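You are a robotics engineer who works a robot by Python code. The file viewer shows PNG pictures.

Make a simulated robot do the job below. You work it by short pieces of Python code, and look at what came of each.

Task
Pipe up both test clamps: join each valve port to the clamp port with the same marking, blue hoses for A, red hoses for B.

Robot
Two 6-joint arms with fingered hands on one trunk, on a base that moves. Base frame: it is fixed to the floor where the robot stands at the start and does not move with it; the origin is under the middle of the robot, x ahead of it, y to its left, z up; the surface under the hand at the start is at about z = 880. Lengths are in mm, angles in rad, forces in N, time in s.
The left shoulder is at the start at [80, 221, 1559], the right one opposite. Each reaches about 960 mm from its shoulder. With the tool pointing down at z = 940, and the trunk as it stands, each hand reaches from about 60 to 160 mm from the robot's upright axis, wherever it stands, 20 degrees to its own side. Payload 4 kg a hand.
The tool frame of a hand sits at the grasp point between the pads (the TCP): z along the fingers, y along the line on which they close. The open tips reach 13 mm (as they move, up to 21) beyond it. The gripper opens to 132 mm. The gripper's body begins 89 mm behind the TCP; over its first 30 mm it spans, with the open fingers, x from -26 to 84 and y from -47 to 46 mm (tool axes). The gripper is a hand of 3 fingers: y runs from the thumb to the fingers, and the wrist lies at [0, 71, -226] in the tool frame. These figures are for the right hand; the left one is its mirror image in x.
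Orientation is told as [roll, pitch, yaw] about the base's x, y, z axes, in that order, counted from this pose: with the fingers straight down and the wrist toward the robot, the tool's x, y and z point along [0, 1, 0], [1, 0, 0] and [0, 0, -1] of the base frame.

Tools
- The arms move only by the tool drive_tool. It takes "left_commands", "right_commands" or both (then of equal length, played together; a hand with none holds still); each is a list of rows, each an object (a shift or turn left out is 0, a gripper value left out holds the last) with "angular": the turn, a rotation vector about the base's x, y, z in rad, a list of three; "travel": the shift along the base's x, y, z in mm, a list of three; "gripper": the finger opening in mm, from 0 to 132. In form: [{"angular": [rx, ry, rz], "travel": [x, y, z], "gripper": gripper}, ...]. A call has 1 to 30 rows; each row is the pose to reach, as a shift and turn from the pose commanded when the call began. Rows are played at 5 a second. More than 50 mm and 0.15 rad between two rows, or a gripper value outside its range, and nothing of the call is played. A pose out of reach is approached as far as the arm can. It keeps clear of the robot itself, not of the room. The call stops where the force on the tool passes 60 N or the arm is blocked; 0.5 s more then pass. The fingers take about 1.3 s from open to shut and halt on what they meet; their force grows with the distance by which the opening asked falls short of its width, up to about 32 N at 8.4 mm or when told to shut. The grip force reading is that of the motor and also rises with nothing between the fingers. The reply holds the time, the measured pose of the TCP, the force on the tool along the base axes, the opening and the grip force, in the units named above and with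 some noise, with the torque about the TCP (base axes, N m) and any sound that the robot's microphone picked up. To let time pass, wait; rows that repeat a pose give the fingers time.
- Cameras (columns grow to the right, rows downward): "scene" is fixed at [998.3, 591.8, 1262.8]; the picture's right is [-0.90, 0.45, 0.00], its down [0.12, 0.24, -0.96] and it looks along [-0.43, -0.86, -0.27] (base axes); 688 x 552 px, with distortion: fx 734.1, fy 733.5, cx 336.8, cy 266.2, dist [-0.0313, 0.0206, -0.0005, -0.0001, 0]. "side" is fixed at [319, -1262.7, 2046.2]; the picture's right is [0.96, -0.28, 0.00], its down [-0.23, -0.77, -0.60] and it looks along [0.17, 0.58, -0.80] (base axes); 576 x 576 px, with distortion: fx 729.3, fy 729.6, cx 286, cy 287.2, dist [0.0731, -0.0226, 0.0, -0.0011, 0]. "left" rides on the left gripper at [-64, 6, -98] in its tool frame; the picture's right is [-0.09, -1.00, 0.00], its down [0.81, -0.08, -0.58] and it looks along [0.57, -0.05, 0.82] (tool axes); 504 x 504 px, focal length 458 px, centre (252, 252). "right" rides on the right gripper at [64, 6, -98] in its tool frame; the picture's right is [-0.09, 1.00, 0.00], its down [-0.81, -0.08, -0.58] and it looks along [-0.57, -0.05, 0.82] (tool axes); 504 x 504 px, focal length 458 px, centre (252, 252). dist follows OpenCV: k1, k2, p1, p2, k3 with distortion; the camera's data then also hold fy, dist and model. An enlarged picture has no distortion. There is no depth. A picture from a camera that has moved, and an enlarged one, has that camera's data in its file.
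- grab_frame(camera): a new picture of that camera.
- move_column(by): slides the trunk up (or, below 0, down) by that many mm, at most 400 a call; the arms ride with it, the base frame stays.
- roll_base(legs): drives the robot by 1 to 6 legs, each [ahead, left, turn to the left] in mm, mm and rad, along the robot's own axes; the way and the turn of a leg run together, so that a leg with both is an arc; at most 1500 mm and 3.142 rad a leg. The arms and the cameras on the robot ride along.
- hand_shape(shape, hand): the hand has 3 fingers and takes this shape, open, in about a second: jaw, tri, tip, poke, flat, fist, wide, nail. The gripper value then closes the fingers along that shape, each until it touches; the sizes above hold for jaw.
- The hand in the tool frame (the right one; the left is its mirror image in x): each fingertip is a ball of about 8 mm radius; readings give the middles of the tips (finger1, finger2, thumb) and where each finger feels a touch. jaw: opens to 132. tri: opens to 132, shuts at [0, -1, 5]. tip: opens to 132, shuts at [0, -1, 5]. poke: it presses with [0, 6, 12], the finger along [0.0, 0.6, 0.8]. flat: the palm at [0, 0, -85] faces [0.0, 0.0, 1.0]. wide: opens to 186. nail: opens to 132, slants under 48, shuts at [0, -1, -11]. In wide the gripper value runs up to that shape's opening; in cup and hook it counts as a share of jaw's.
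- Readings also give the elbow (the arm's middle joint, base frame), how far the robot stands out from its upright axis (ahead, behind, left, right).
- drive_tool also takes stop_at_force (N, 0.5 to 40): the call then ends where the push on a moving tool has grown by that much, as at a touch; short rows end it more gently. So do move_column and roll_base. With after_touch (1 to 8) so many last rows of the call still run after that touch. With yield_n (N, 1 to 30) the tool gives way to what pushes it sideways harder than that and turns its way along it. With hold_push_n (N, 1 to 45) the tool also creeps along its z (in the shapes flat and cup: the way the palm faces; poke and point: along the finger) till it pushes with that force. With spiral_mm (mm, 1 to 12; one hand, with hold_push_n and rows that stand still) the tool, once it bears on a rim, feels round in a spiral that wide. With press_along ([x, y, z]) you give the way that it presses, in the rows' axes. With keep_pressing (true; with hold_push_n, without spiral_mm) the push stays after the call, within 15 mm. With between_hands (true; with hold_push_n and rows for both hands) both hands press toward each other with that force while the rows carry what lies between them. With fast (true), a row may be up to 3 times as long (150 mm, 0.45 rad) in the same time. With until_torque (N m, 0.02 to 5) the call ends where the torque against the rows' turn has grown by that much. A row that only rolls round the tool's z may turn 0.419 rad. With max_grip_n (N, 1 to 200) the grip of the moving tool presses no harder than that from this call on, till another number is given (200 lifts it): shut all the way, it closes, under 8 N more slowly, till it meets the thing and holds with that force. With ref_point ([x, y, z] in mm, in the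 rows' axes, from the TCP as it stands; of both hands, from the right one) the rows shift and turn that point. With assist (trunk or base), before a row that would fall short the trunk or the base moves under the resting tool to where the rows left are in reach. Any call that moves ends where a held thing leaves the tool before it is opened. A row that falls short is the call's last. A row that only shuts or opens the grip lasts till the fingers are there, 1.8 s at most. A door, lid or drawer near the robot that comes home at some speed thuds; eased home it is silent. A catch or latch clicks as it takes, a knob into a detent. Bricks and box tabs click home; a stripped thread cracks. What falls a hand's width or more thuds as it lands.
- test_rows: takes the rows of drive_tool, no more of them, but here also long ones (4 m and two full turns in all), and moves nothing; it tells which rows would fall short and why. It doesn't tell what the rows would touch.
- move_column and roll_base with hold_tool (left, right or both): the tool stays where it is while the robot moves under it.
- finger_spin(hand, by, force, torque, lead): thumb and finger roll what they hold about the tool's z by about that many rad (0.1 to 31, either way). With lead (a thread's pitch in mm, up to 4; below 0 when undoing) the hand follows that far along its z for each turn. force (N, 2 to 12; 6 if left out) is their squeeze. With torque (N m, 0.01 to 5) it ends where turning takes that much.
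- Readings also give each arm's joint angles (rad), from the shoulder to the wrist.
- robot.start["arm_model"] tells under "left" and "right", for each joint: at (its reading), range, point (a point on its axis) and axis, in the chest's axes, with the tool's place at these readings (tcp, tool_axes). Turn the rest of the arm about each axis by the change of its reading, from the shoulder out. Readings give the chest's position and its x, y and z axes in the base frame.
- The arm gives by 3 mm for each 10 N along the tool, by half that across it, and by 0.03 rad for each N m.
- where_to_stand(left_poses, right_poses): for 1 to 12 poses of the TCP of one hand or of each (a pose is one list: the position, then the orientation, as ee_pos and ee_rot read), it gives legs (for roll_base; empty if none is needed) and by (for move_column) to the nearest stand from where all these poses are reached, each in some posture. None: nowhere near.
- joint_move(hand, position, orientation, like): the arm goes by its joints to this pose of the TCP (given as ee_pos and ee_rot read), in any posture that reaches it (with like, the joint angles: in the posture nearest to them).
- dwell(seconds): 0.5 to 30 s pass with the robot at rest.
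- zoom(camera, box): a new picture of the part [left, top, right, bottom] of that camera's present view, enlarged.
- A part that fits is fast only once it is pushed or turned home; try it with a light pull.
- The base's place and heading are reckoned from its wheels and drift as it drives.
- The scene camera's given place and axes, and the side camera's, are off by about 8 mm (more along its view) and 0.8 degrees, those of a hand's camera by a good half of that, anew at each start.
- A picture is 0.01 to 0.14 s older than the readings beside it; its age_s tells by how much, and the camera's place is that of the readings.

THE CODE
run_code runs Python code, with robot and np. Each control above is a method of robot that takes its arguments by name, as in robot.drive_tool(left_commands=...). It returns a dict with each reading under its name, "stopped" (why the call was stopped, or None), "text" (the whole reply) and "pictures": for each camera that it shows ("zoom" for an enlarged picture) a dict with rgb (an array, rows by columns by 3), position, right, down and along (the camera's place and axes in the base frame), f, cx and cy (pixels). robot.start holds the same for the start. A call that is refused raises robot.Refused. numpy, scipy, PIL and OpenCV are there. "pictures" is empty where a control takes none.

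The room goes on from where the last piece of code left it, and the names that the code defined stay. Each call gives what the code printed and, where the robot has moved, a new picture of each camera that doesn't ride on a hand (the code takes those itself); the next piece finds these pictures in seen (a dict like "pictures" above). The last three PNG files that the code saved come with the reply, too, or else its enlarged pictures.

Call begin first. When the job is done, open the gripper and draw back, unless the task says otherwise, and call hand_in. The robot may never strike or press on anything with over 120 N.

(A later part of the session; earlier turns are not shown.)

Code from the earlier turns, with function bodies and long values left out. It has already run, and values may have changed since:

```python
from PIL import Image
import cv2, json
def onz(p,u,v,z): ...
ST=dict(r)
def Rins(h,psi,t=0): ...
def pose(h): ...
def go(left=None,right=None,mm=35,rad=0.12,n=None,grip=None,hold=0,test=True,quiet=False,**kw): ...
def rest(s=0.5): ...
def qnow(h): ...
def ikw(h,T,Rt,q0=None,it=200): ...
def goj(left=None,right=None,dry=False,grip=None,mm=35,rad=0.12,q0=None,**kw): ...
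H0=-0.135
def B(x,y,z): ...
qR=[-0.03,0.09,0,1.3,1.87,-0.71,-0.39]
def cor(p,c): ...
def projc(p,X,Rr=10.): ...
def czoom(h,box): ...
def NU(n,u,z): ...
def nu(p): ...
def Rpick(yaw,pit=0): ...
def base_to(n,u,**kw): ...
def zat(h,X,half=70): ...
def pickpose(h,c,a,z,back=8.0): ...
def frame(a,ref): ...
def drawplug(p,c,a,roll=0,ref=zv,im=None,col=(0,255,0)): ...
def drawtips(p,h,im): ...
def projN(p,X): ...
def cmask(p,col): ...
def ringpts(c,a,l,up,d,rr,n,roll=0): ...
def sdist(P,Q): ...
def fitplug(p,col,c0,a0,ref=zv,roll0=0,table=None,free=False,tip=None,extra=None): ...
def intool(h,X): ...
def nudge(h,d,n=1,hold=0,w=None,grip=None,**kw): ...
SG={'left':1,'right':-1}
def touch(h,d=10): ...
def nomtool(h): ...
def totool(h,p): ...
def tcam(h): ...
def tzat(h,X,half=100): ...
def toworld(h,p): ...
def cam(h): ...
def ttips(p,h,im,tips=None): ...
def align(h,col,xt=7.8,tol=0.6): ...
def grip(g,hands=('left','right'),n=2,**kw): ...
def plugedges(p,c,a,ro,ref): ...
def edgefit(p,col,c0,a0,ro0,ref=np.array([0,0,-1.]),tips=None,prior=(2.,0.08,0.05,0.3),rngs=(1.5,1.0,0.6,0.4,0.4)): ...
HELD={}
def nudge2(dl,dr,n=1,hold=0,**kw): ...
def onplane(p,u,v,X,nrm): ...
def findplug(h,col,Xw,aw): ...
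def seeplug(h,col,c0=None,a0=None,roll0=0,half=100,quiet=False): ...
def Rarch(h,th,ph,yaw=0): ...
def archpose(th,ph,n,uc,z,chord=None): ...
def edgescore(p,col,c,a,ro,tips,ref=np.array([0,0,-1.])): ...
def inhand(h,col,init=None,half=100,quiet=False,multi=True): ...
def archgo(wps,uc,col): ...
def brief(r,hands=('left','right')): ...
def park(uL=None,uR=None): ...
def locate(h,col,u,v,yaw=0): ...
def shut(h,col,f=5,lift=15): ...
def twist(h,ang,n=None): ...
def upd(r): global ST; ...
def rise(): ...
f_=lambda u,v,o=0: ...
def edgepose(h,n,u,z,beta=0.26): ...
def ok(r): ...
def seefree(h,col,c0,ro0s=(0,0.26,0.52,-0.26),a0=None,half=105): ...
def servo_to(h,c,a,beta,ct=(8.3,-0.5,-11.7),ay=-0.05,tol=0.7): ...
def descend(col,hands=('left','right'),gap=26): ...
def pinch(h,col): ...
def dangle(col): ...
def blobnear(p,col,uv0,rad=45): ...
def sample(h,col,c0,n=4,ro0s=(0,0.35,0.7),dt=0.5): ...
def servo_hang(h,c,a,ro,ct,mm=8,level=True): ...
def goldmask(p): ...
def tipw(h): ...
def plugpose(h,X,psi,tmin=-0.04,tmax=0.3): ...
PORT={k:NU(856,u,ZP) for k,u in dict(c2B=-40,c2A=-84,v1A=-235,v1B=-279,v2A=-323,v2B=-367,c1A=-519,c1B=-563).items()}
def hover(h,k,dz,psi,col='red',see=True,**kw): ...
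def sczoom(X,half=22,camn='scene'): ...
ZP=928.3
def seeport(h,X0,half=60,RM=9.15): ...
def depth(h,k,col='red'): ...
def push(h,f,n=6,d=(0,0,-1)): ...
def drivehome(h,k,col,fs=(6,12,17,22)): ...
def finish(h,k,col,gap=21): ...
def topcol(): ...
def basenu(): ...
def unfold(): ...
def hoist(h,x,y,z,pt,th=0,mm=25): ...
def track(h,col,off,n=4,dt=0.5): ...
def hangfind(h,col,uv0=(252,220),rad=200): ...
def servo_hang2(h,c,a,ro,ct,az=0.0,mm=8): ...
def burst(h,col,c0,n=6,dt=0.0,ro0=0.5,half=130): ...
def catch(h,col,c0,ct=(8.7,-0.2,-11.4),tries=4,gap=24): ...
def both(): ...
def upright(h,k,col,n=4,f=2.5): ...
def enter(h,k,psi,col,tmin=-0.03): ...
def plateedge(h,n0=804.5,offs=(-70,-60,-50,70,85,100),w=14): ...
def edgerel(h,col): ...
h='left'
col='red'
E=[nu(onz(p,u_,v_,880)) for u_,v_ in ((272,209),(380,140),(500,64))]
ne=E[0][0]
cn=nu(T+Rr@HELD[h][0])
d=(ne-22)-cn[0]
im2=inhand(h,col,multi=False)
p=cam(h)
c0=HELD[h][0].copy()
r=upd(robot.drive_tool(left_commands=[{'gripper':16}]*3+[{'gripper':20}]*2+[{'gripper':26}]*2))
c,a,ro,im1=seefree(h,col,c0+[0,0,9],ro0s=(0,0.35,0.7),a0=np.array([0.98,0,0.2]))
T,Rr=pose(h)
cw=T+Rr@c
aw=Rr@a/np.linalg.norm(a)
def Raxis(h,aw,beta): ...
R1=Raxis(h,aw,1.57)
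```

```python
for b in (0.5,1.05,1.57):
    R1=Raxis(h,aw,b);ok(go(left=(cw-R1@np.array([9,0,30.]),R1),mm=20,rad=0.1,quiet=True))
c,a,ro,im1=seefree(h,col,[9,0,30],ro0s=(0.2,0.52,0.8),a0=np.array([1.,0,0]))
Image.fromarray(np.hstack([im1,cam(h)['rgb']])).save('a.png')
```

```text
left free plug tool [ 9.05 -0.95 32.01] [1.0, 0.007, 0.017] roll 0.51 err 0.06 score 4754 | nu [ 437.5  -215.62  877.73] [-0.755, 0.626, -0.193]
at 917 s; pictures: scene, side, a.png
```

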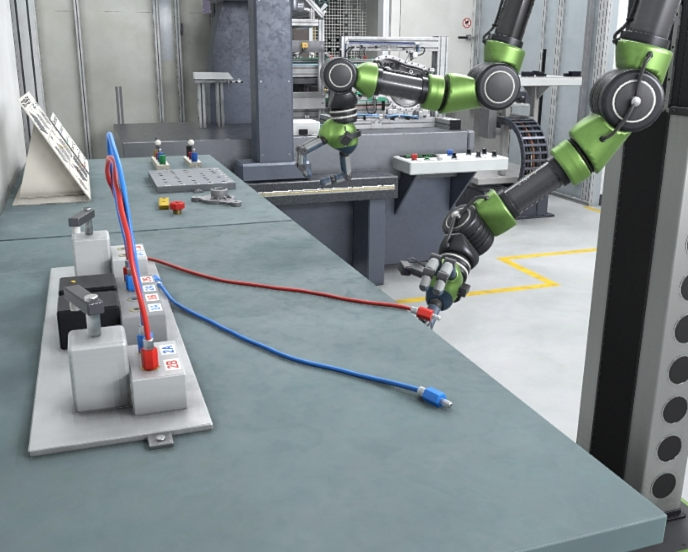

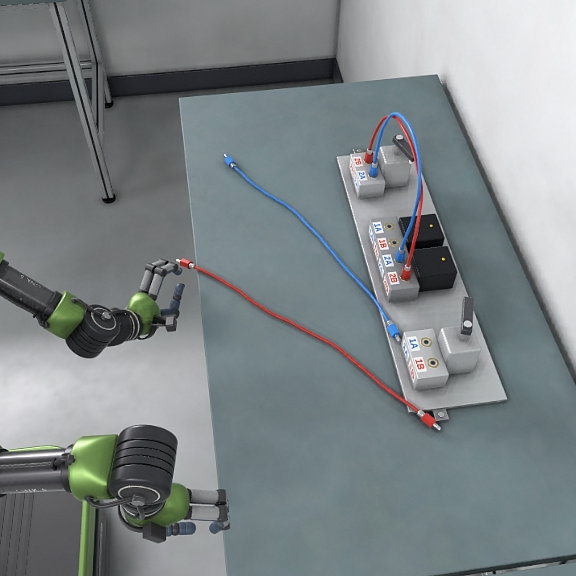

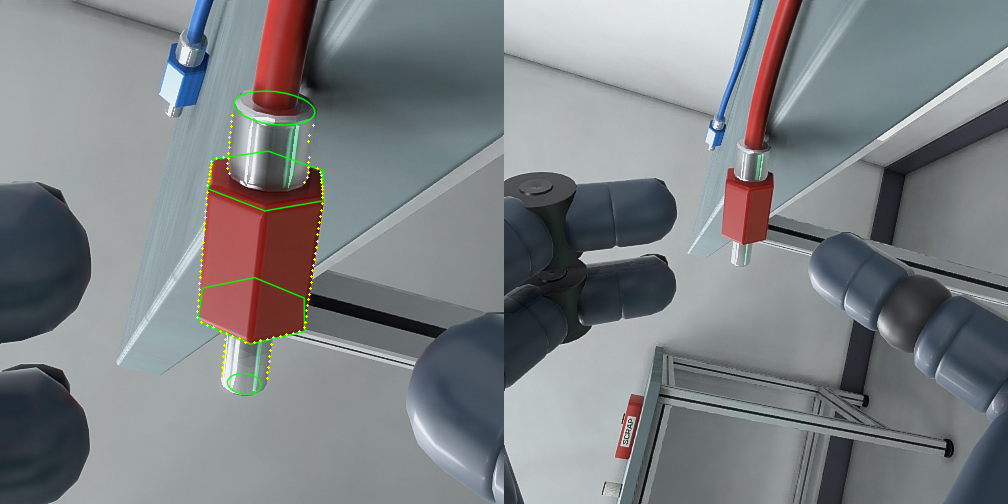

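```python
T,Rr=pose(h);ctv=np.array([9.0,-0.3,-11.3])
ok(nudge(h,Rr@(c-ctv),n=6,hold=1,grip=26,stop_at_force=4))
for i in range(3):
    c,a,ro,im1=seefree(h,col,ctv,ro0s=(0.3,0.52,0.75),a0=np.array([1.,0,0]));e=c-ctv
    if abs(e[0])<0.8 and abs(e[1])<1.5 and abs(e[2])<0.8: break
    T,Rr=pose(h);nudge(h,Rr@e,n=2,hold=1)
r=grip(0,(h,),n=4,max_grip_n=5);print(r['left_fingertips'],r['left_finger_gap'])
im2=inhand(h,col,(c,a,0.52))
Image.fromarray(np.hstack([im1,im2])).save('a.png')
```

```text
left free plug tool [  8.47  -0.1  -12.77] [0.999, 0.011, 0.053] roll 0.51 err 0.06 score 4875 | nu [ 437.63 -215.62  878.45] [-0.731, 0.656, -0.188]
left free plug tool [  9.04  -0.89 -12.64] [0.999, 0.009, 0.054] roll 0.51 err 0.06 score 4917 | nu [ 437.4  -216.67  877.17] [-0.733, 0.653, -0.19]
left free plug tool [  8.76  -0.09 -11.91] [0.999, 0.01, 0.053] roll 0.51 err 0.06 score 4813 | nu [ 437.91 -215.21  878.61] [-0.732, 0.654, -0.188]
[[-11.7, 12.7, -10.8], [12.6, 15.8, -10.2], [0.0, -14.8, -11.5]] 11.9
left held [  8.76   0.55 -12.93] [0.999, -0.012, 0.033] roll 0.48 err 0.06 score 4138 tip [ 34.05   0.26 -12.1 ] gap 11.9
at 923 s; pictures: scene, side, a.png
```

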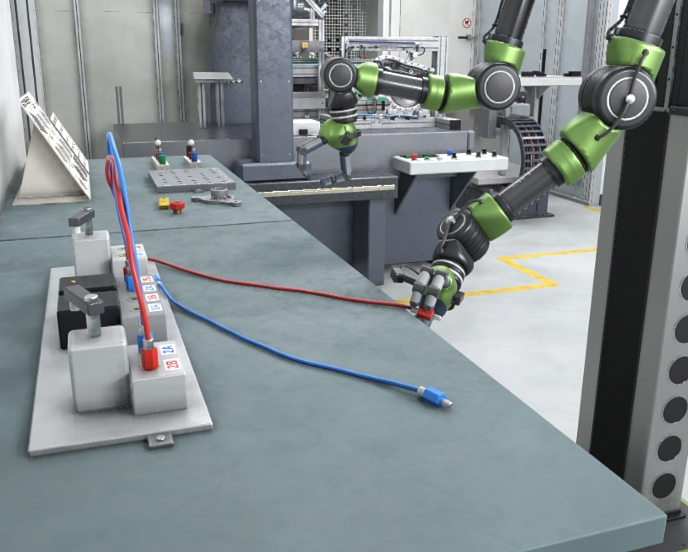

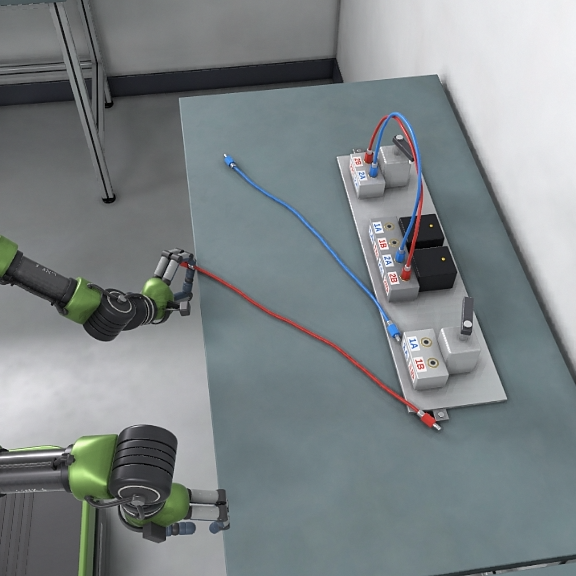

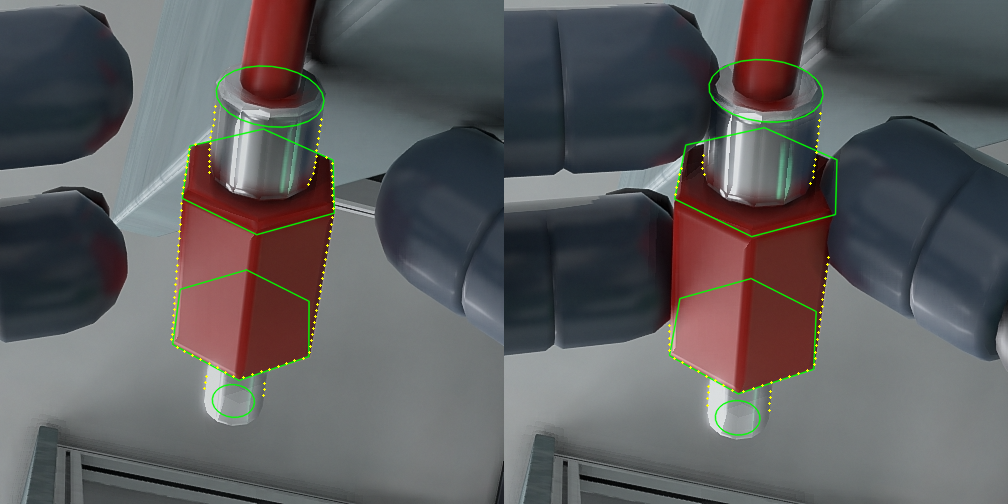

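```python
grip(0,(h,),n=3,max_grip_n=12);inhand(h,col,multi=False)
T,Rr=pose(h);ok(go(left=(T+NU(0,-3,60),None),mm=20,quiet=True))
def hoist2(h,x,y,z,pt,yaw,th=0,mm=30,**kw):
    ok(goj(**{h:(B(x,y*SG[h],z),Rarch(h,th,pt,yaw))},mm=mm,rad=0.1,**kw));return inhand(h,col,multi=False)
im1=hoist2(h,555,280,1000,1.6,0.8,th=0.1)
topcol()
ok(goj(right=(B(560,-320,1120),Rins('right',H0+0.1)),q0={'right':qR},grip=None))
base_to(-55,-542)
im2=hoist2(h,570,230,1160,1.62,0.75)
Image.fromarray(np.hstack([im1,im2])).save('a.png')
```

```text
left held [  8.75   0.64 -13.11] [1.0, -0.009, 0.019] roll 0.48 err 0.06 score 3829 tip [ 34.04   0.41 -12.63] gap 10.2
t=927 stopped=None
 left nu [ 443.27 -231.35 1000.5 ] F(nu) [0.69 0.09 0.  ] gap 10.1 gf 11.8
left held [  8.59   0.51 -12.83] [0.999, -0.011, 0.031] roll 0.45 err 0.11 score 3776 tip [ 33.88   0.23 -12.04] gap 10.1
t=933 stopped=None
 right nu [ 447.34 -831.96 1119.1 ] F(nu) [ 0.15 -0.38 -0.5 ] gap 25.0 gf 0.0
base [ -54.35 -543.46    0.  ] -0.135 None
t=937 stopped=None
 left nu [ 518.51 -312.76 1158.3 ] F(nu) [-0.04 -1.22 -0.6 ] gap 10.1 gf 11.7
left held [  8.67   0.56 -12.62] [0.998, -0.012, 0.055] roll 0.48 err 0.10 score 3691 tip [ 33.93   0.26 -11.23] gap 10.1
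at 937 s; pictures: scene, side, a.png
```

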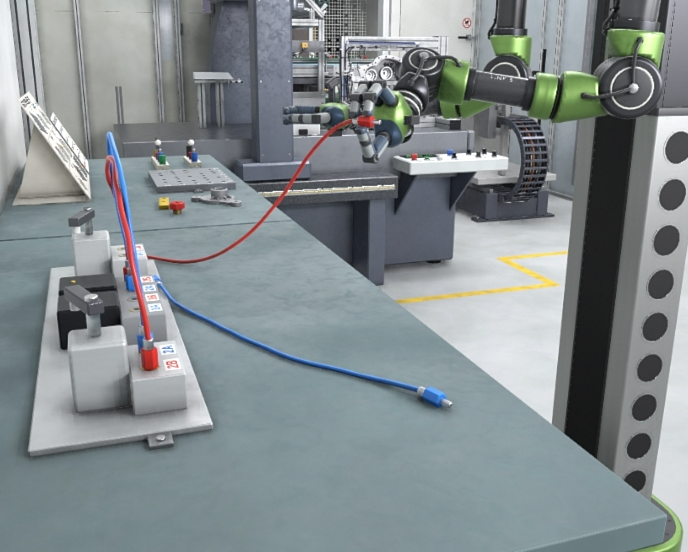

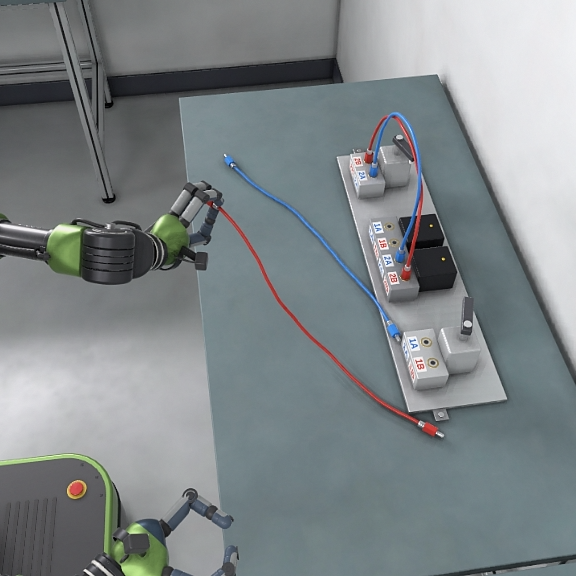

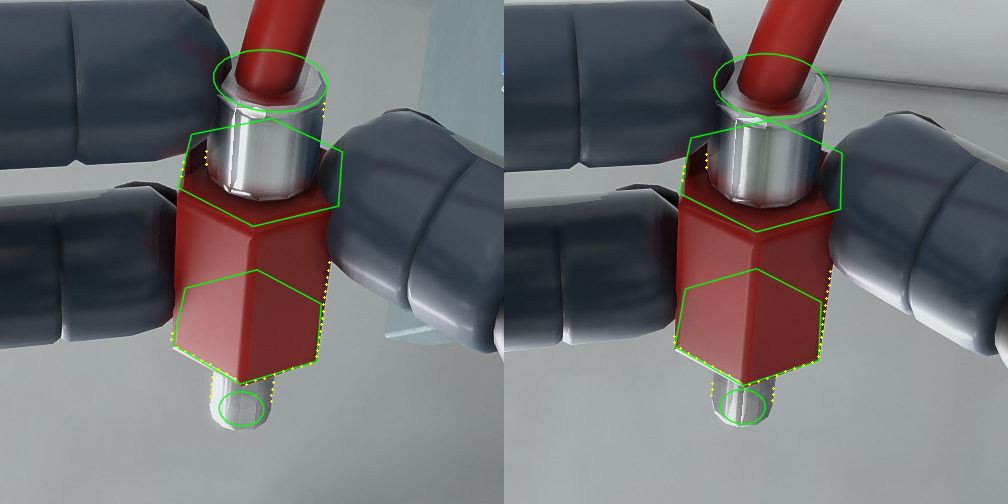

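```python
base_to(40,-580)
im1=hoist2(h,580,160,1310,1.55,0.6)
base_to(135,-610)
im2=hoist2(h,590,100,1400,1.55,0.35,mm=15)
Image.fromarray(np.hstack([im1,im2])).save('a.png')
```

```text
base [  39.41 -574.72    0.  ] -0.131 None
t=942 stopped=None
 left nu [ 621.28 -414.05 1308.1 ] F(nu) [ 0.65 -0.32 -0.3 ] gap 10.2 gf 12.3
left held [  8.9    0.7  -12.69] [0.997, -0.009, 0.071] roll 0.51 err 0.06 score 3921 tip [ 34.14   0.48 -10.88] gap 10.2
base [ 134.28 -613.41    0.  ] -0.135 None
t=946 stopped=None
 left nu [ 726.51 -512.68 1398.6 ] F(nu) [ 0.99 -0.57 -0.2 ] gap 10.2 gf 12.4
left held [  9.07   0.72 -12.52] [0.997, -0.007, 0.082] roll 0.51 err 0.06 score 3899 tip [ 34.29   0.54 -10.44] gap 10.2
at 946 s; pictures: scene, side, a.png
```

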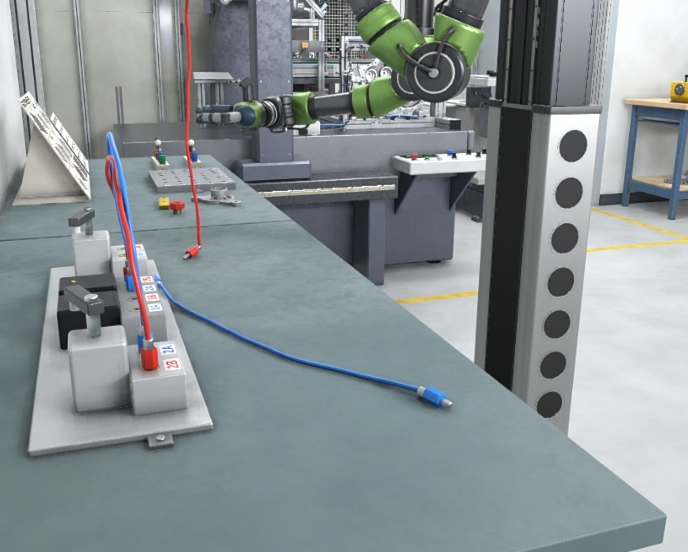

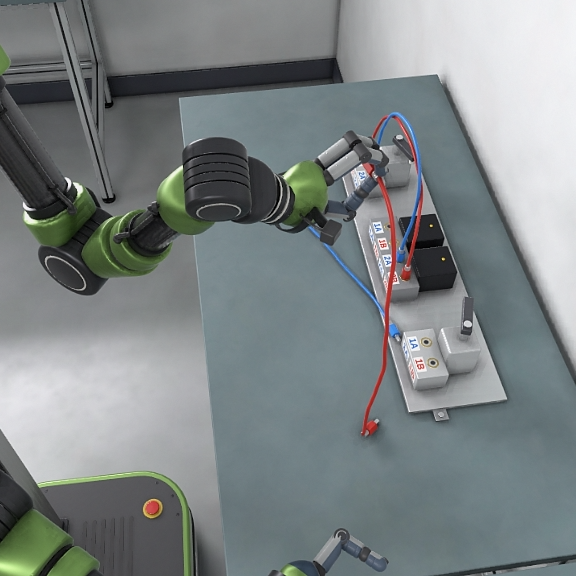

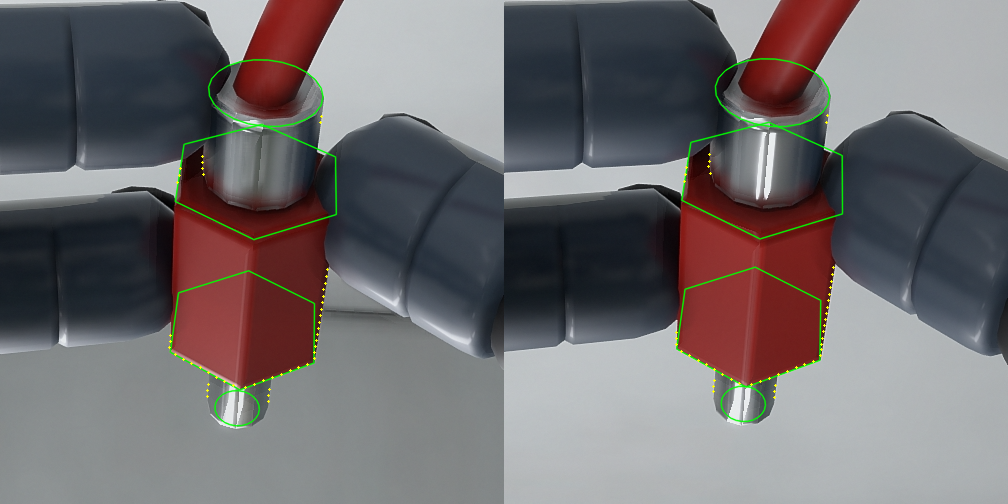

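```python
best=None
for x,yaw in ((600,0.2),(620,0.1),(640,0.0)):
    for pt in (1.4,1.45,1.5,1.55,1.6):
        q,e,P=ikw('left',B(x,90,1495),Rarch('left',0,pt,yaw),None)
        if e<1 and q[5]>-1.96: print(x,yaw,pt,q);break
im1=hoist2(h,610,90,1445,1.48,0.15,mm=4)
Image.fromarray(im1).save('a.png')
```

```text
600 0.2 1.6 [-0.54  0.41  0.    2.36 -0.6  -1.95  0.27]
620 0.1 1.6 [-0.46  0.42  0.    2.35 -0.46 -1.91  0.21]
640 0.0 1.55 [-0.38  0.47  0.    2.31 -0.3  -1.95  0.14]
t=951 stopped=None
 left nu [ 746.01 -523.96 1444.4 ] F(nu) [-0.28 -0.14 -0.4 ] gap 10.2 gf 11.7
left held [  8.98   0.74 -12.66] [0.996, -0.004, 0.089] roll 0.52 err 0.05 score 3913 tip [ 34.17   0.63 -10.39] gap 10.2
at 951 s; pictures: scene, side, a.png
```

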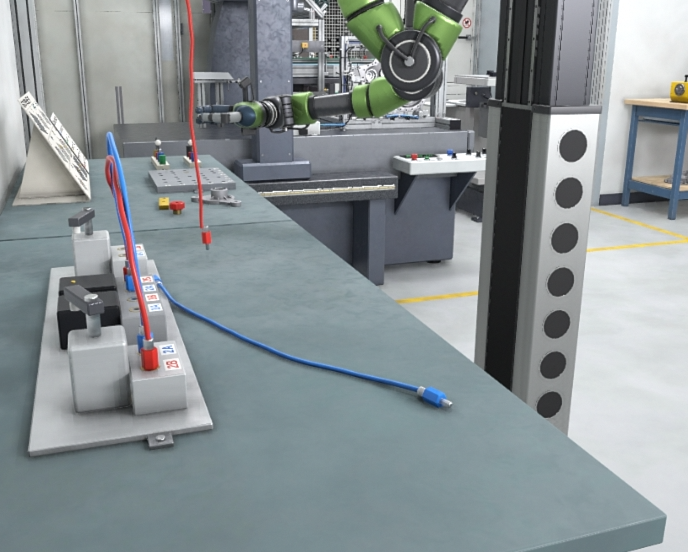

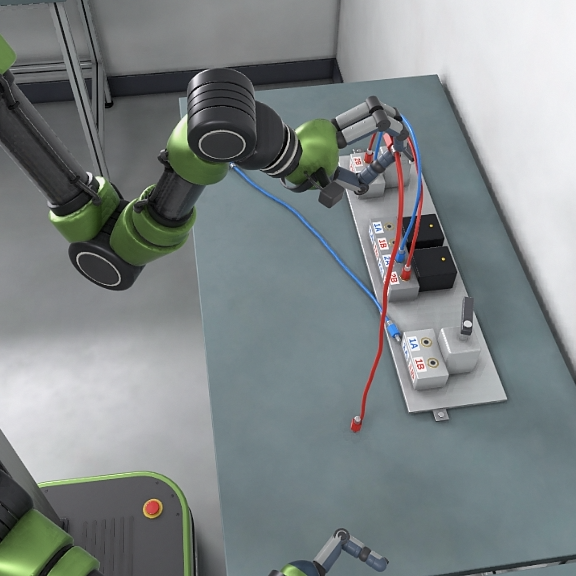

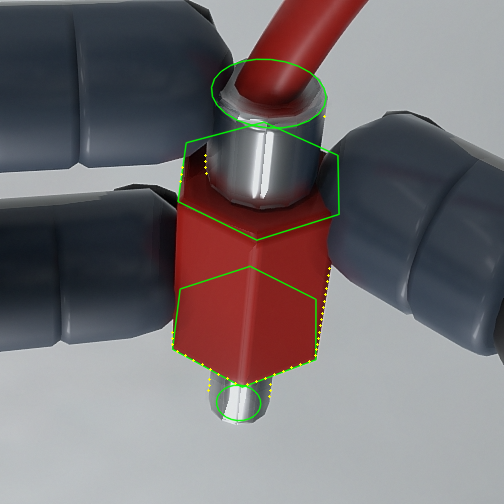

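```python
ok(goj(left=(B(630,90,1490),Rarch('left',0,1.56,0.0)),right=(B(520,-90,1000),Rins('right',H0+0.35)),mm=18,rad=0.08))
grip(46,('right',),n=1)
tr=track('left',col,(-20,-110,-520),n=3,dt=0.5);inhand('left',col,multi=False)
Image.fromarray(cam('right')['rgb']).save('a.png')
```

```text
t=957 stopped=None
 left nu [ 762.18 -523.38 1490.5 ] F(nu) [ 0.07 -0.5  -0.1 ] gap 10.2 gf 12.0
 right nu [ 654.57 -700.78 1002.6 ] F(nu) [ 0.21 -0.07 -1.2 ] gap 25.0 gf 0.1
958.2 [ 730.96 -672.53  986.91]
959.2 [ 720.43 -672.49  987.52]
960.1 [ 731.68 -635.6   996.39]
left held [  8.98   0.73 -12.64] [0.996, -0.003, 0.092] roll 0.51 err 0.06 score 3867 tip [ 34.17   0.64 -10.31] gap 10.2
at 961 s; pictures: scene, side, a.png
```

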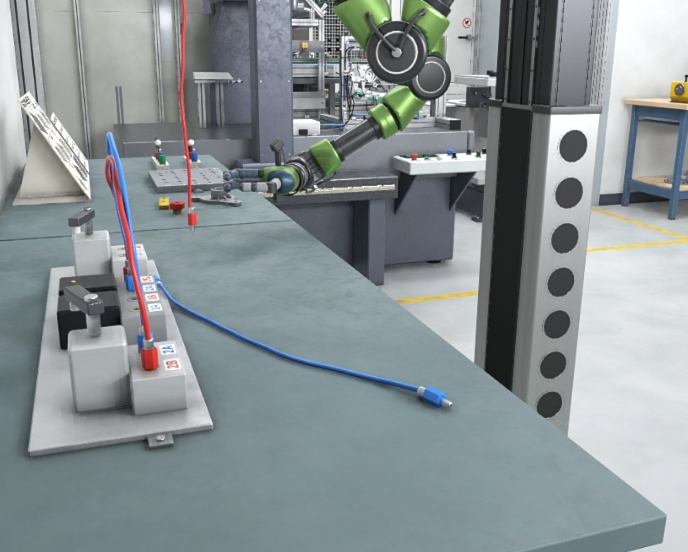

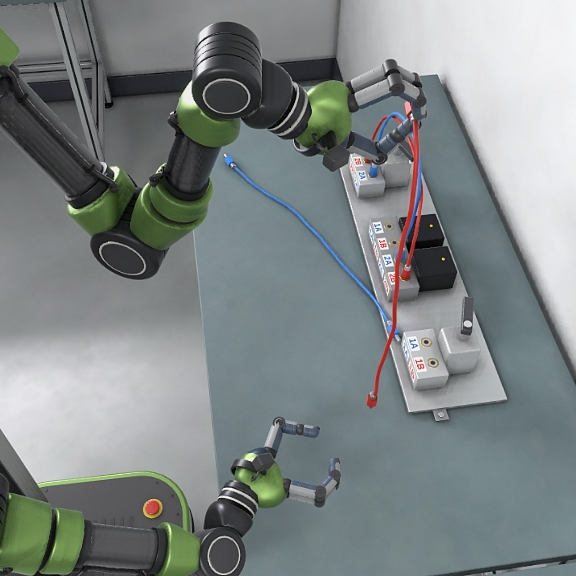

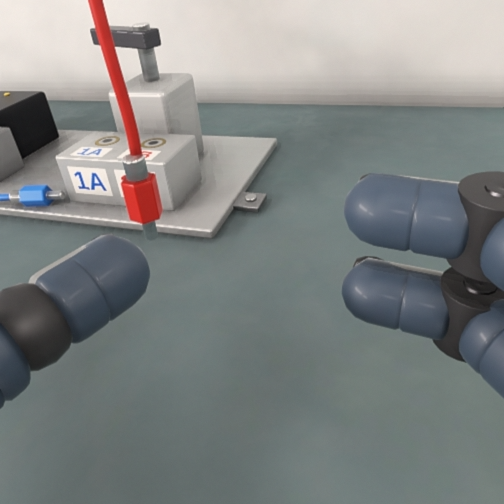

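```python
rest(8);inhand('left',col,multi=False)
h='right';cs=[]
for i in range(4):
    cs.append(hangfind(h,col,(170,200),150));rest(0.5)
c0=np.mean(cs,0);T,Rr=pose(h);print(nu(T+Rr@c0))
ok(go(right=(T+Rr@(c0-np.array([-6,0,35.])),None),mm=14,quiet=True,hold=1))
c0=hangfind(h,col)
c,a,ro,im1,sd=sample(h,col,c0,n=2,ro0s=(0,0.35,0.7));print(c,a,ro,sd)
Image.fromarray(im1).save('a.png')
```

```text
left held [  8.91   0.72 -12.69] [0.996, -0.003, 0.088] roll 0.51 err 0.06 score 3953 tip [ 34.11   0.64 -10.46] gap 10.2
blob 158 199 17.575197 tool [-39.74 -49.11  98.1 ]
blob 150 201 17.984497 tool [-37.79 -51.98  93.01]
blob 157 199 17.7876 tool [-38.62 -49.23  95.6 ]
blob 152 200 17.7876 tool [-38.81 -51.51  95.3 ]
[ 727.35 -620.87  964.18]
blob 236 188 24.0 tool [-11.47  -5.69  47.61]
right free plug tool [-9.17 -6.29 48.97] [-1.0, -0.01, 0.019] roll 0.48 err 0.06 score 5604 | nu [ 739.75 -612.87  957.69] [0.016, 0.017, -1.0]
right free plug tool [-9.22 -6.31 48.81] [-1.0, -0.011, 0.014] roll 0.49 err 0.06 score 5587 | nu [ 739.59 -612.91  957.74] [0.01, 0.015, -1.0]
[-9.19 -6.3  48.89] [-1.   -0.01  0.02] 0.48536994216760476 [0.02 0.01 0.08]
at 978 s; pictures: scene, side, a.png
```

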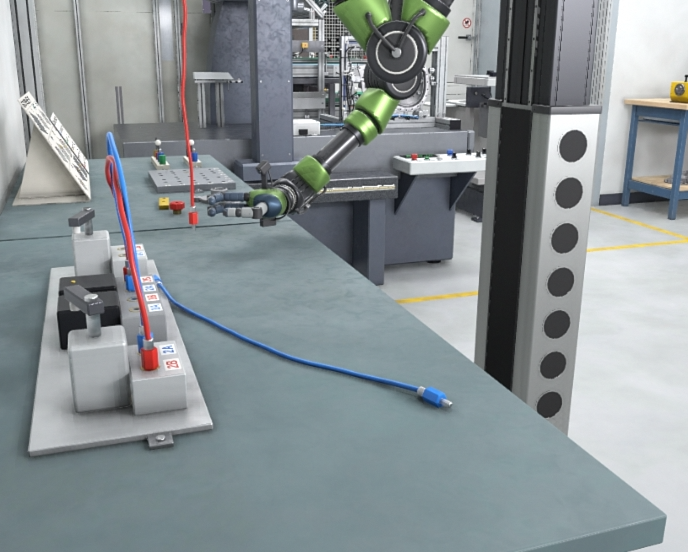

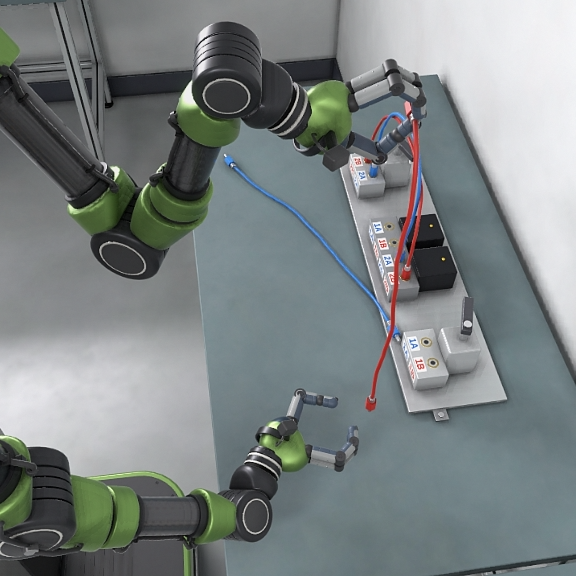

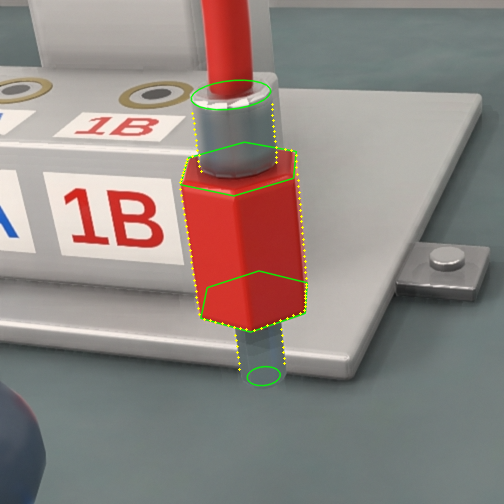

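```python
ctv=servo_hang2(h,c,a,ro,(9.0,-0.3,-11.0),az=0.02,mm=14)
im=catch(h,col,ctv,ct=(9.0,-0.2,-11.2),tries=5);Image.fromarray(im).save('a.png')
im2=inhand('left',col,multi=False);print(qnow(h))
```

```text
a after [-1.   -0.01  0.02]
right free plug tool [ -8.27   1.06 -12.47] [-0.999, -0.015, 0.05] roll 0.50 err 0.05 score 4900 | nu [ 738.02 -613.17  959.43] [0.035, 0.028, -0.999]
right free plug tool [-10.28  -0.68 -12.03] [-0.999, -0.017, 0.051] roll 0.51 err 0.06 score 4893 | nu [ 736.94 -613.92  957.54] [0.034, 0.029, -0.999]
right free plug tool [ -9.41   0.   -10.79] [-0.998, -0.015, 0.055] roll 0.51 err 0.06 score 4952 | nu [ 737.6  -614.64  958.9 ] [0.037, 0.029, -0.999]
[[11.6, 14.8, -10.9], [-12.0, 14.2, -10.6], [-0.6, -13.4, -11.4]] 11.3 5.0
right held [-10.17   0.24 -11.24] [-0.996, -0.083, 0.018] roll 0.58 err 0.08 score 3867 tip [-35.38  -1.86 -10.78] gap 11.3
left held [  9.05   0.75 -12.54] [0.996, -0.004, 0.085] roll 0.52 err 0.05 score 3960 tip [ 34.26   0.66 -10.39] gap 10.2
[-0.23  0.23  0.    0.62  2.12 -1.03 -0.87]
at 984 s; pictures: scene, side, a.png
```

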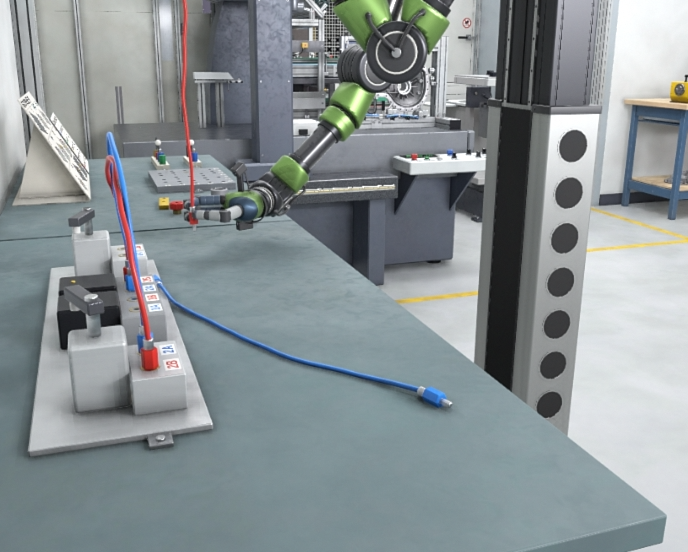

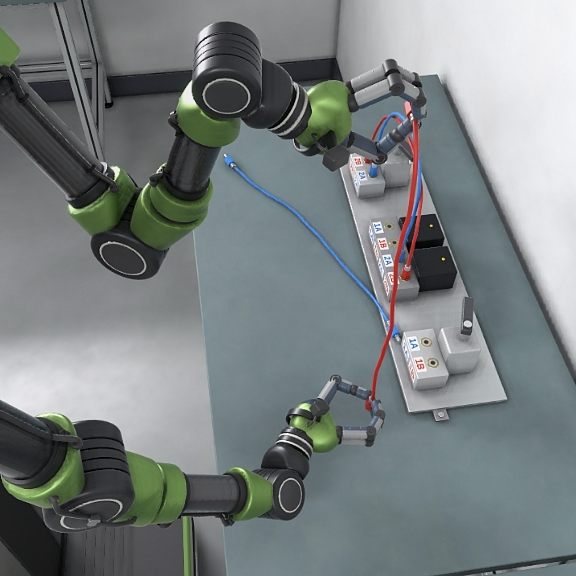

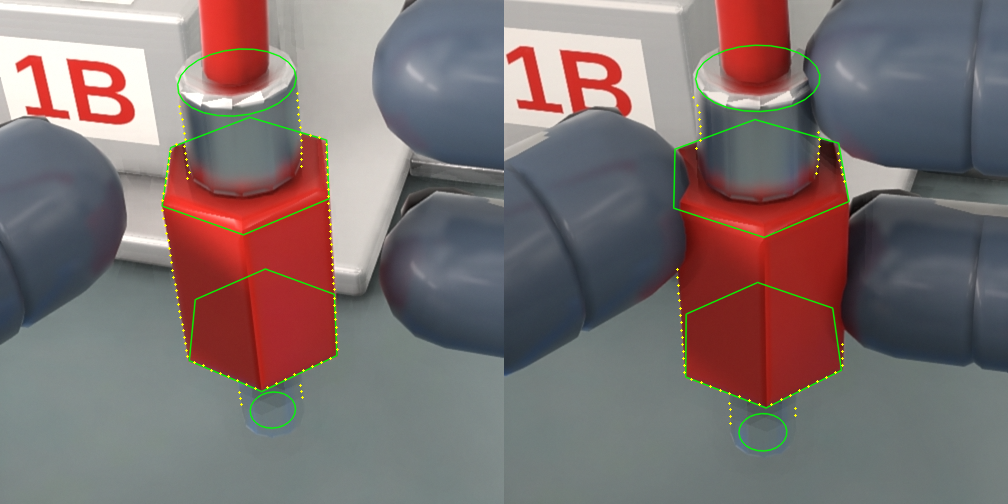

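```python
grip(0,('right',),n=2,max_grip_n=12)
ok(goj(right=(B(595,-70,1020),Rins('right',H0+0.3)),left=(B(610,140,1420),Rarch('left',0.25,1.55)),mm=30,rad=0.1));im1=both()
ok(goj(right=(B(590,-140,1060),Rins('right',H0+0.1)),left=(B(595,190,1270),Rarch('left',0.8,1.52)),mm=30,rad=0.1));im2=both()
Image.fromarray(np.vstack([im1,im2])).save('a.png')
```

```text
t=986 stopped=None
 left nu [ 746.19 -475.5  1421.5 ] F(nu) [-0.47 -0.97  0.6 ] gap 10.2 gf 12.3
 right nu [ 728.24 -680.68 1021.2 ] F(nu) [-0.37 -0.25 -0.3 ] gap 10.2 gf 12.1
left held [  9.11   0.68 -12.45] [0.995, -0.013, 0.099] roll 0.52 err 0.06 score 3847 tip [34.28  0.36 -9.94] gap 10.2
right held [ -9.77   0.59 -11.85] [-0.997, -0.071, 0.008] roll 0.61 err 0.05 score 3764 tip [-35.    -1.21 -11.65] gap 10.2
t=990 stopped=None
 left nu [ 723.92 -423.02 1268.3 ] F(nu) [-0.6   0.73 -0.5 ] gap 10.2 gf 12.1
 right nu [ 726.34 -754.41 1058.8 ] F(nu) [-0.75 -0.4  -0.3 ] gap 10.0 gf 12.1
left held [  8.86   0.66 -12.61] [0.993, -0.02, 0.116] roll 0.51 err 0.05 score 4311 tip [33.98  0.17 -9.67] gap 10.2
right held [ -9.89   0.25 -11.38] [-0.997, -0.074, 0.003] roll 0.58 err 0.06 score 3513 tip [-35.12  -1.62 -11.32] gap 10.0
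at 990 s; pictures: scene, side, a.png
```

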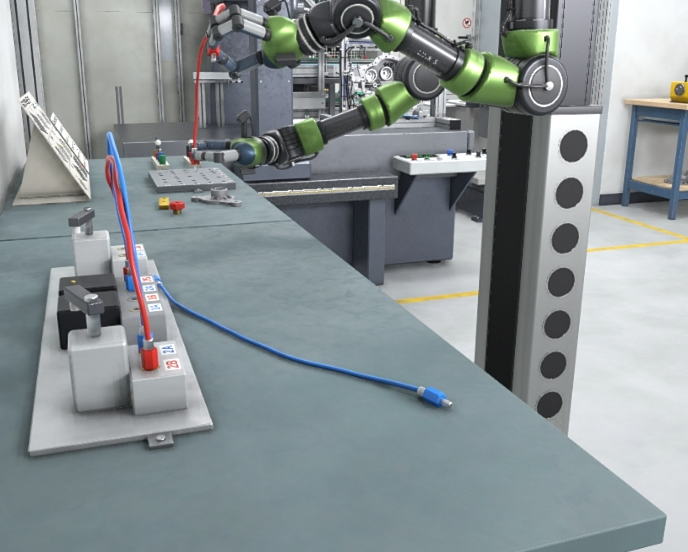

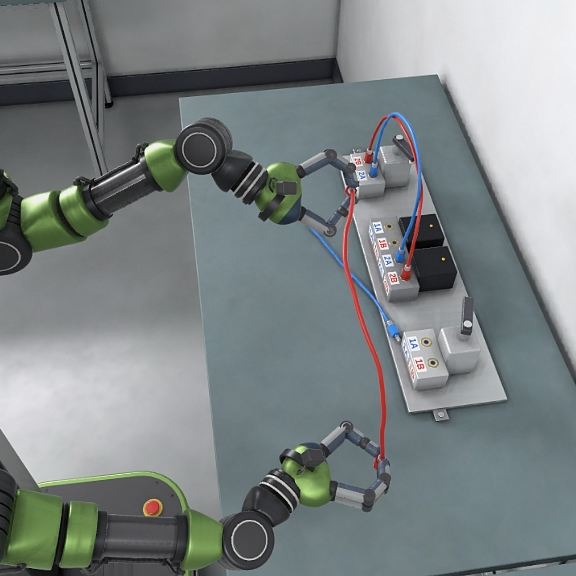

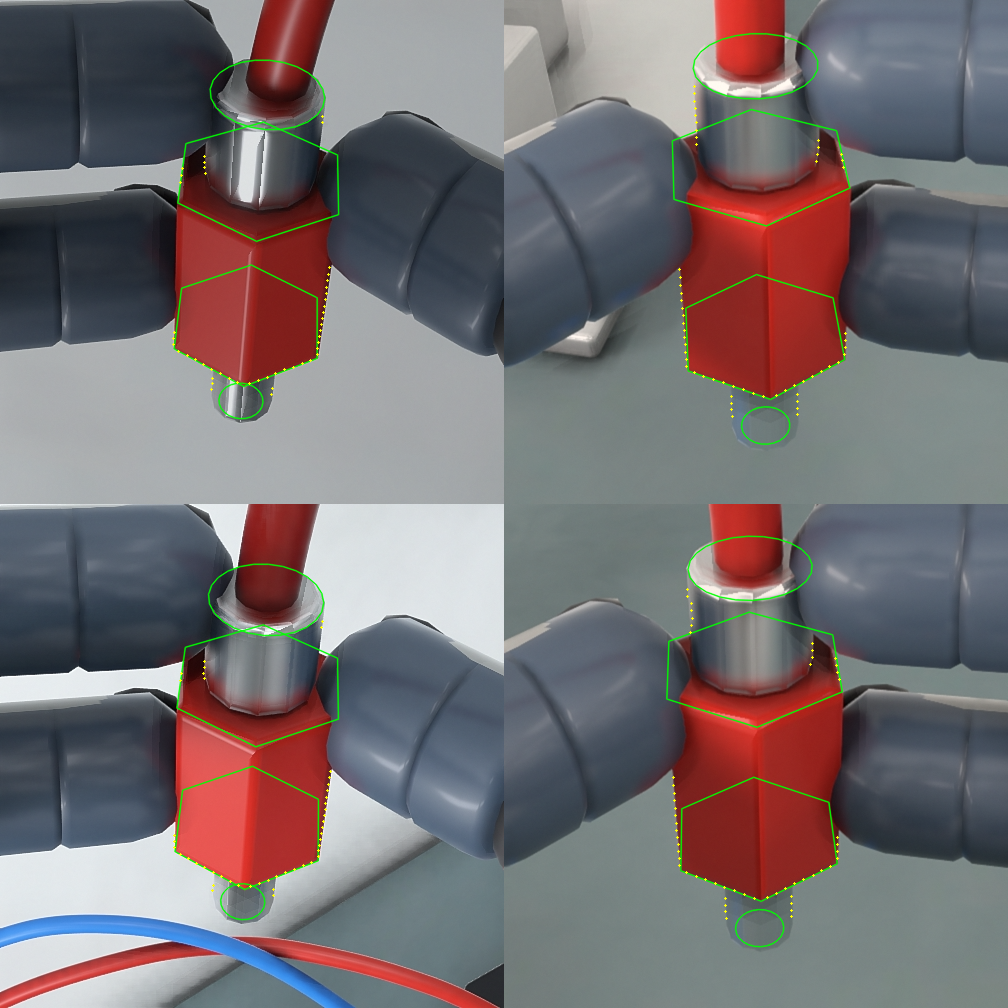

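```python
ok(goj(left=(B(585,150,1070),Rins('left',H0-0.15,0.12)),right=(B(585,-145,1070),Rins('right',H0)),mm=30,rad=0.1))
r=upd(robot.move_column(by=-140,hold_tool='both'));print(r['stopped'],r['chest position'])
base_to(185,-385)
im2=both()
def rings(h):
    p=cam(h);m=goldmask(p).astype(np.uint8);m=cv2.morphologyEx(m,cv2.MORPH_CLOSE,np.ones((3,3),np.uint8));n,lab,st,ce=cv2.connectedComponentsWithStats(m)
    for i in range(1,n):
        if st[i,4]>25:
            u_,v_=st[i,0]+st[i,2]/2-0.5,st[i,1]+st[i,3]/2-0.5;print(h,'ring px',u_,v_,st[i,2:].tolist(),nu(onz(p,u_,v_,ZP)))
    return p['rgb']
Image.fromarray(np.hstack([rings('left'),rings('right')])).save('a.png')
```

```text
t=992 stopped=None
 left nu [ 720.98 -461.56 1070.3 ] F(nu) [ 0.24 -0.27 -0.5 ] gap 10.1 gf 11.9
 right nu [ 717.79 -758.29 1069.5 ] F(nu) [0.37 0.25 0.1 ] gap 10.0 gf 12.0
None [53.1, -624.3, 1442.7]
base [ 186.08 -375.88    0.  ] -0.131 None
left held [  8.8    0.64 -12.57] [0.992, -0.021, 0.122] roll 0.52 err 0.06 score 3712 tip [33.91  0.11 -9.47] gap 10.1
right held [ -9.9    0.28 -11.49] [-0.997, -0.074, 0.001] roll 0.58 err 0.06 score 3900 tip [-35.13  -1.59 -11.46] gap 10.0
left ring px 310.5 216.0 [10, 7, 55] [ 959.65 -319.84  928.3 ]
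left ring px 168.0 326.0 [33, 15, 158] [ 851.34 -203.87  928.3 ]
right ring px 285.0 337.0 [33, 21, 168] [ 864.85 -530.45  928.3 ]
right ring px 212.5 341.0 [34, 25, 249] [ 864.94 -485.92  928.3 ]
at 998 s; pictures: scene, side, a.png
```

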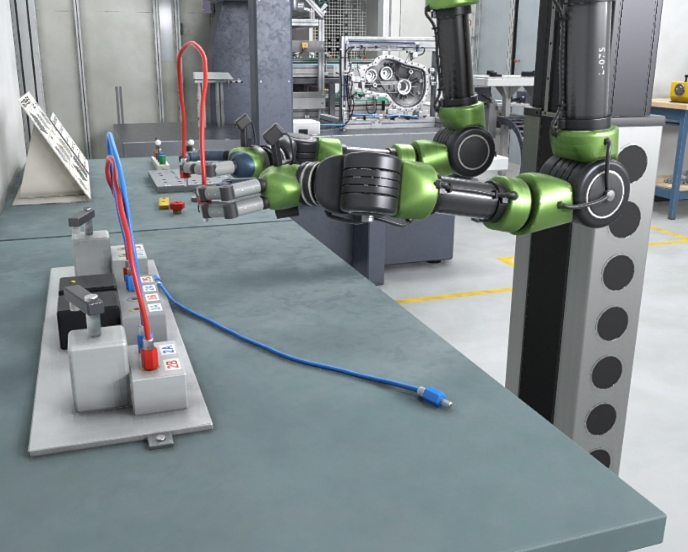

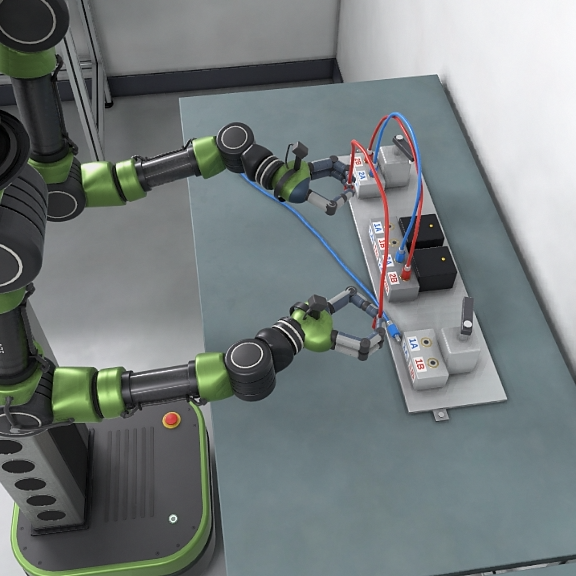

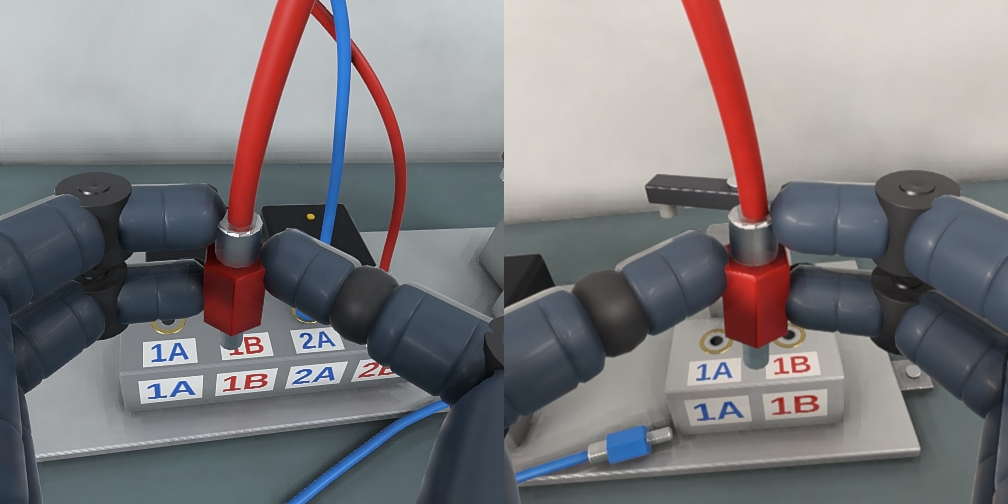

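```python
PORT['v1A']=NU(857,-203,ZP);PORT['v1B']=NU(858,-248,ZP);PORT['c1A']=NU(865,-486,ZP);PORT['c1B']=NU(866,-530.5,ZP)
h='left';k='v1B';psi=-0.25
ok(go(left=plugpose('left',PORT[k]+NU(-25,0,40),psi),right=plugpose('right',PORT['c1B']+NU(-45,0,50),0.0),mm=20,rad=0.08,hold=1))
im1=both();X,rr,cov,im=seeport(h,PORT[k]);print(nu(X),rr,cov)
Image.fromarray(np.hstack([im,cam(h)['rgb']])).save('a.png')
```

```text
t=999 stopped=None
 left nu [ 846.87 -251.61  999.2 ] F(nu) [ 0.91 -0.78 -0.6 ] gap 10.1 gf 12.0
 right nu [ 833.45 -529.54 1015.5 ] F(nu) [ 0.28  0.14 -0.1 ] gap 10.0 gf 12.1
left held [  8.69   0.63 -12.7 ] [0.992, -0.023, 0.127] roll 0.52 err 0.06 score 3878 tip [33.78  0.05 -9.5 ] gap 10.1
right held [ -9.95   0.23 -11.42] [-0.997, -0.077, -0.002] roll 0.60 err 0.06 score 3820 tip [-35.17  -1.72 -11.47] gap 10.0
[ 857.34 -247.99  928.3 ] 9.25217051159706 0.84375
at 999 s; pictures: scene, side, a.png
```

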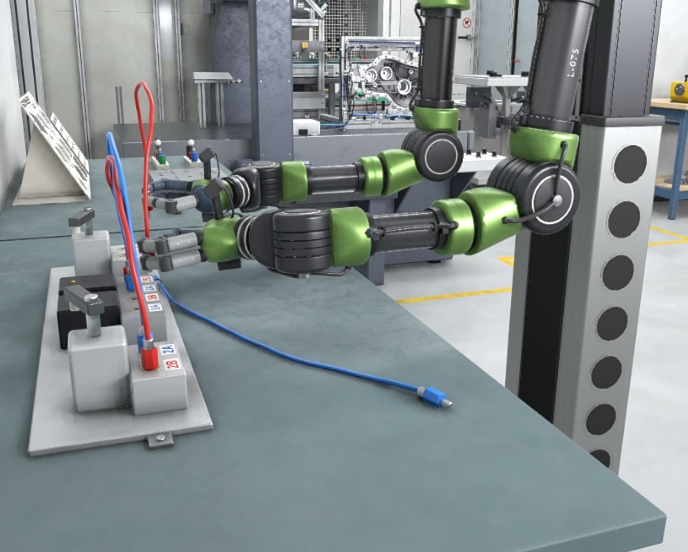

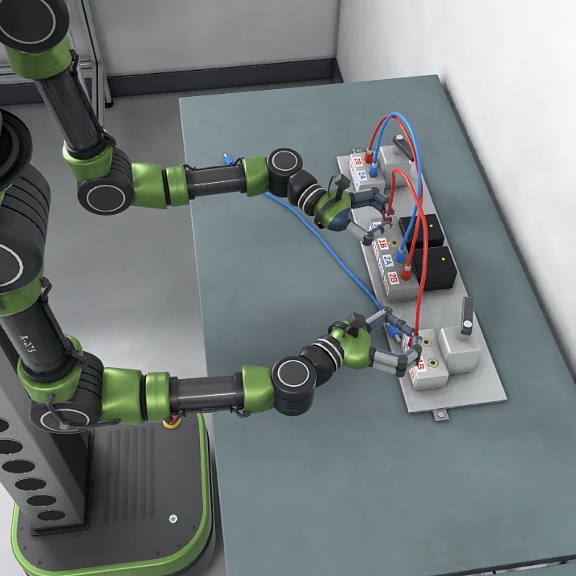

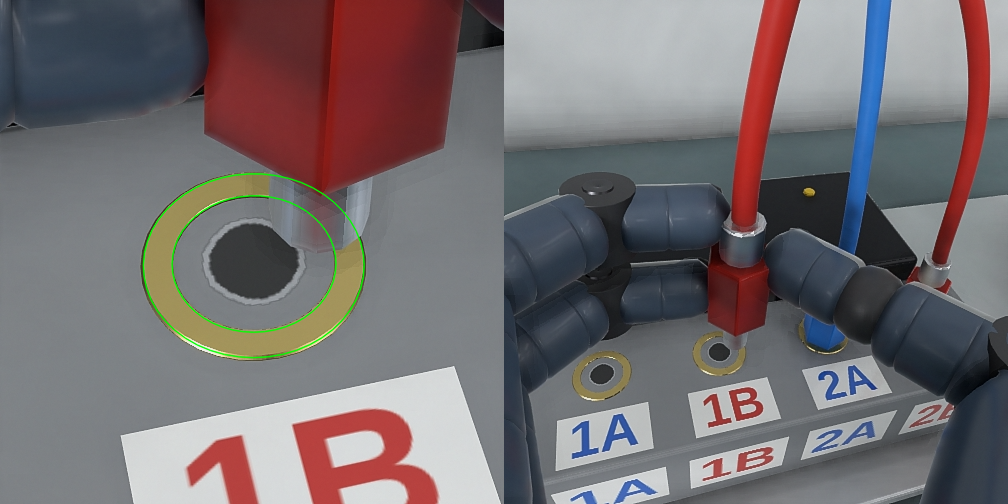

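```python
PORT[k]=X
im1=enter(h,k,psi,col)
r=nudge(h,[0,0,-6.5],n=5,stop_at_force=2.5);print(r['stopped']);im2=depth(h,k,col)
Image.fromarray(np.hstack([im1,cam(h)['rgb']])).save('a.png')
```

```text
left port [ 856.84 -247.96  928.3 ] r 9.28 cov 1.00 tip-port [-0.24 -0.32 15.68] axis [-0.02, 0.002, -1.0] held [  8.53   0.66 -12.81] [0.993, -0.024, 0.113]
left port [ 856.74 -247.51  928.3 ] r 9.31 cov 0.97 tip-port [1.09 0.59 4.19] axis [-0.007, 0.003, -1.0] held [  8.64   0.67 -12.62] [0.995, -0.027, 0.101]
  trim [-0.59  0.22  2.22] 0.8125
None
left tip-port [ 0.31  0.69 -2.18] axis [0.016, 0.008, -1.0] held [  8.31   0.79 -12.64] [0.993, -0.018, 0.121] roll 0.51 gap 10.1 F [-0.06 -0.31  2.  ]
at 1005 s; pictures: scene, side, a.png
```

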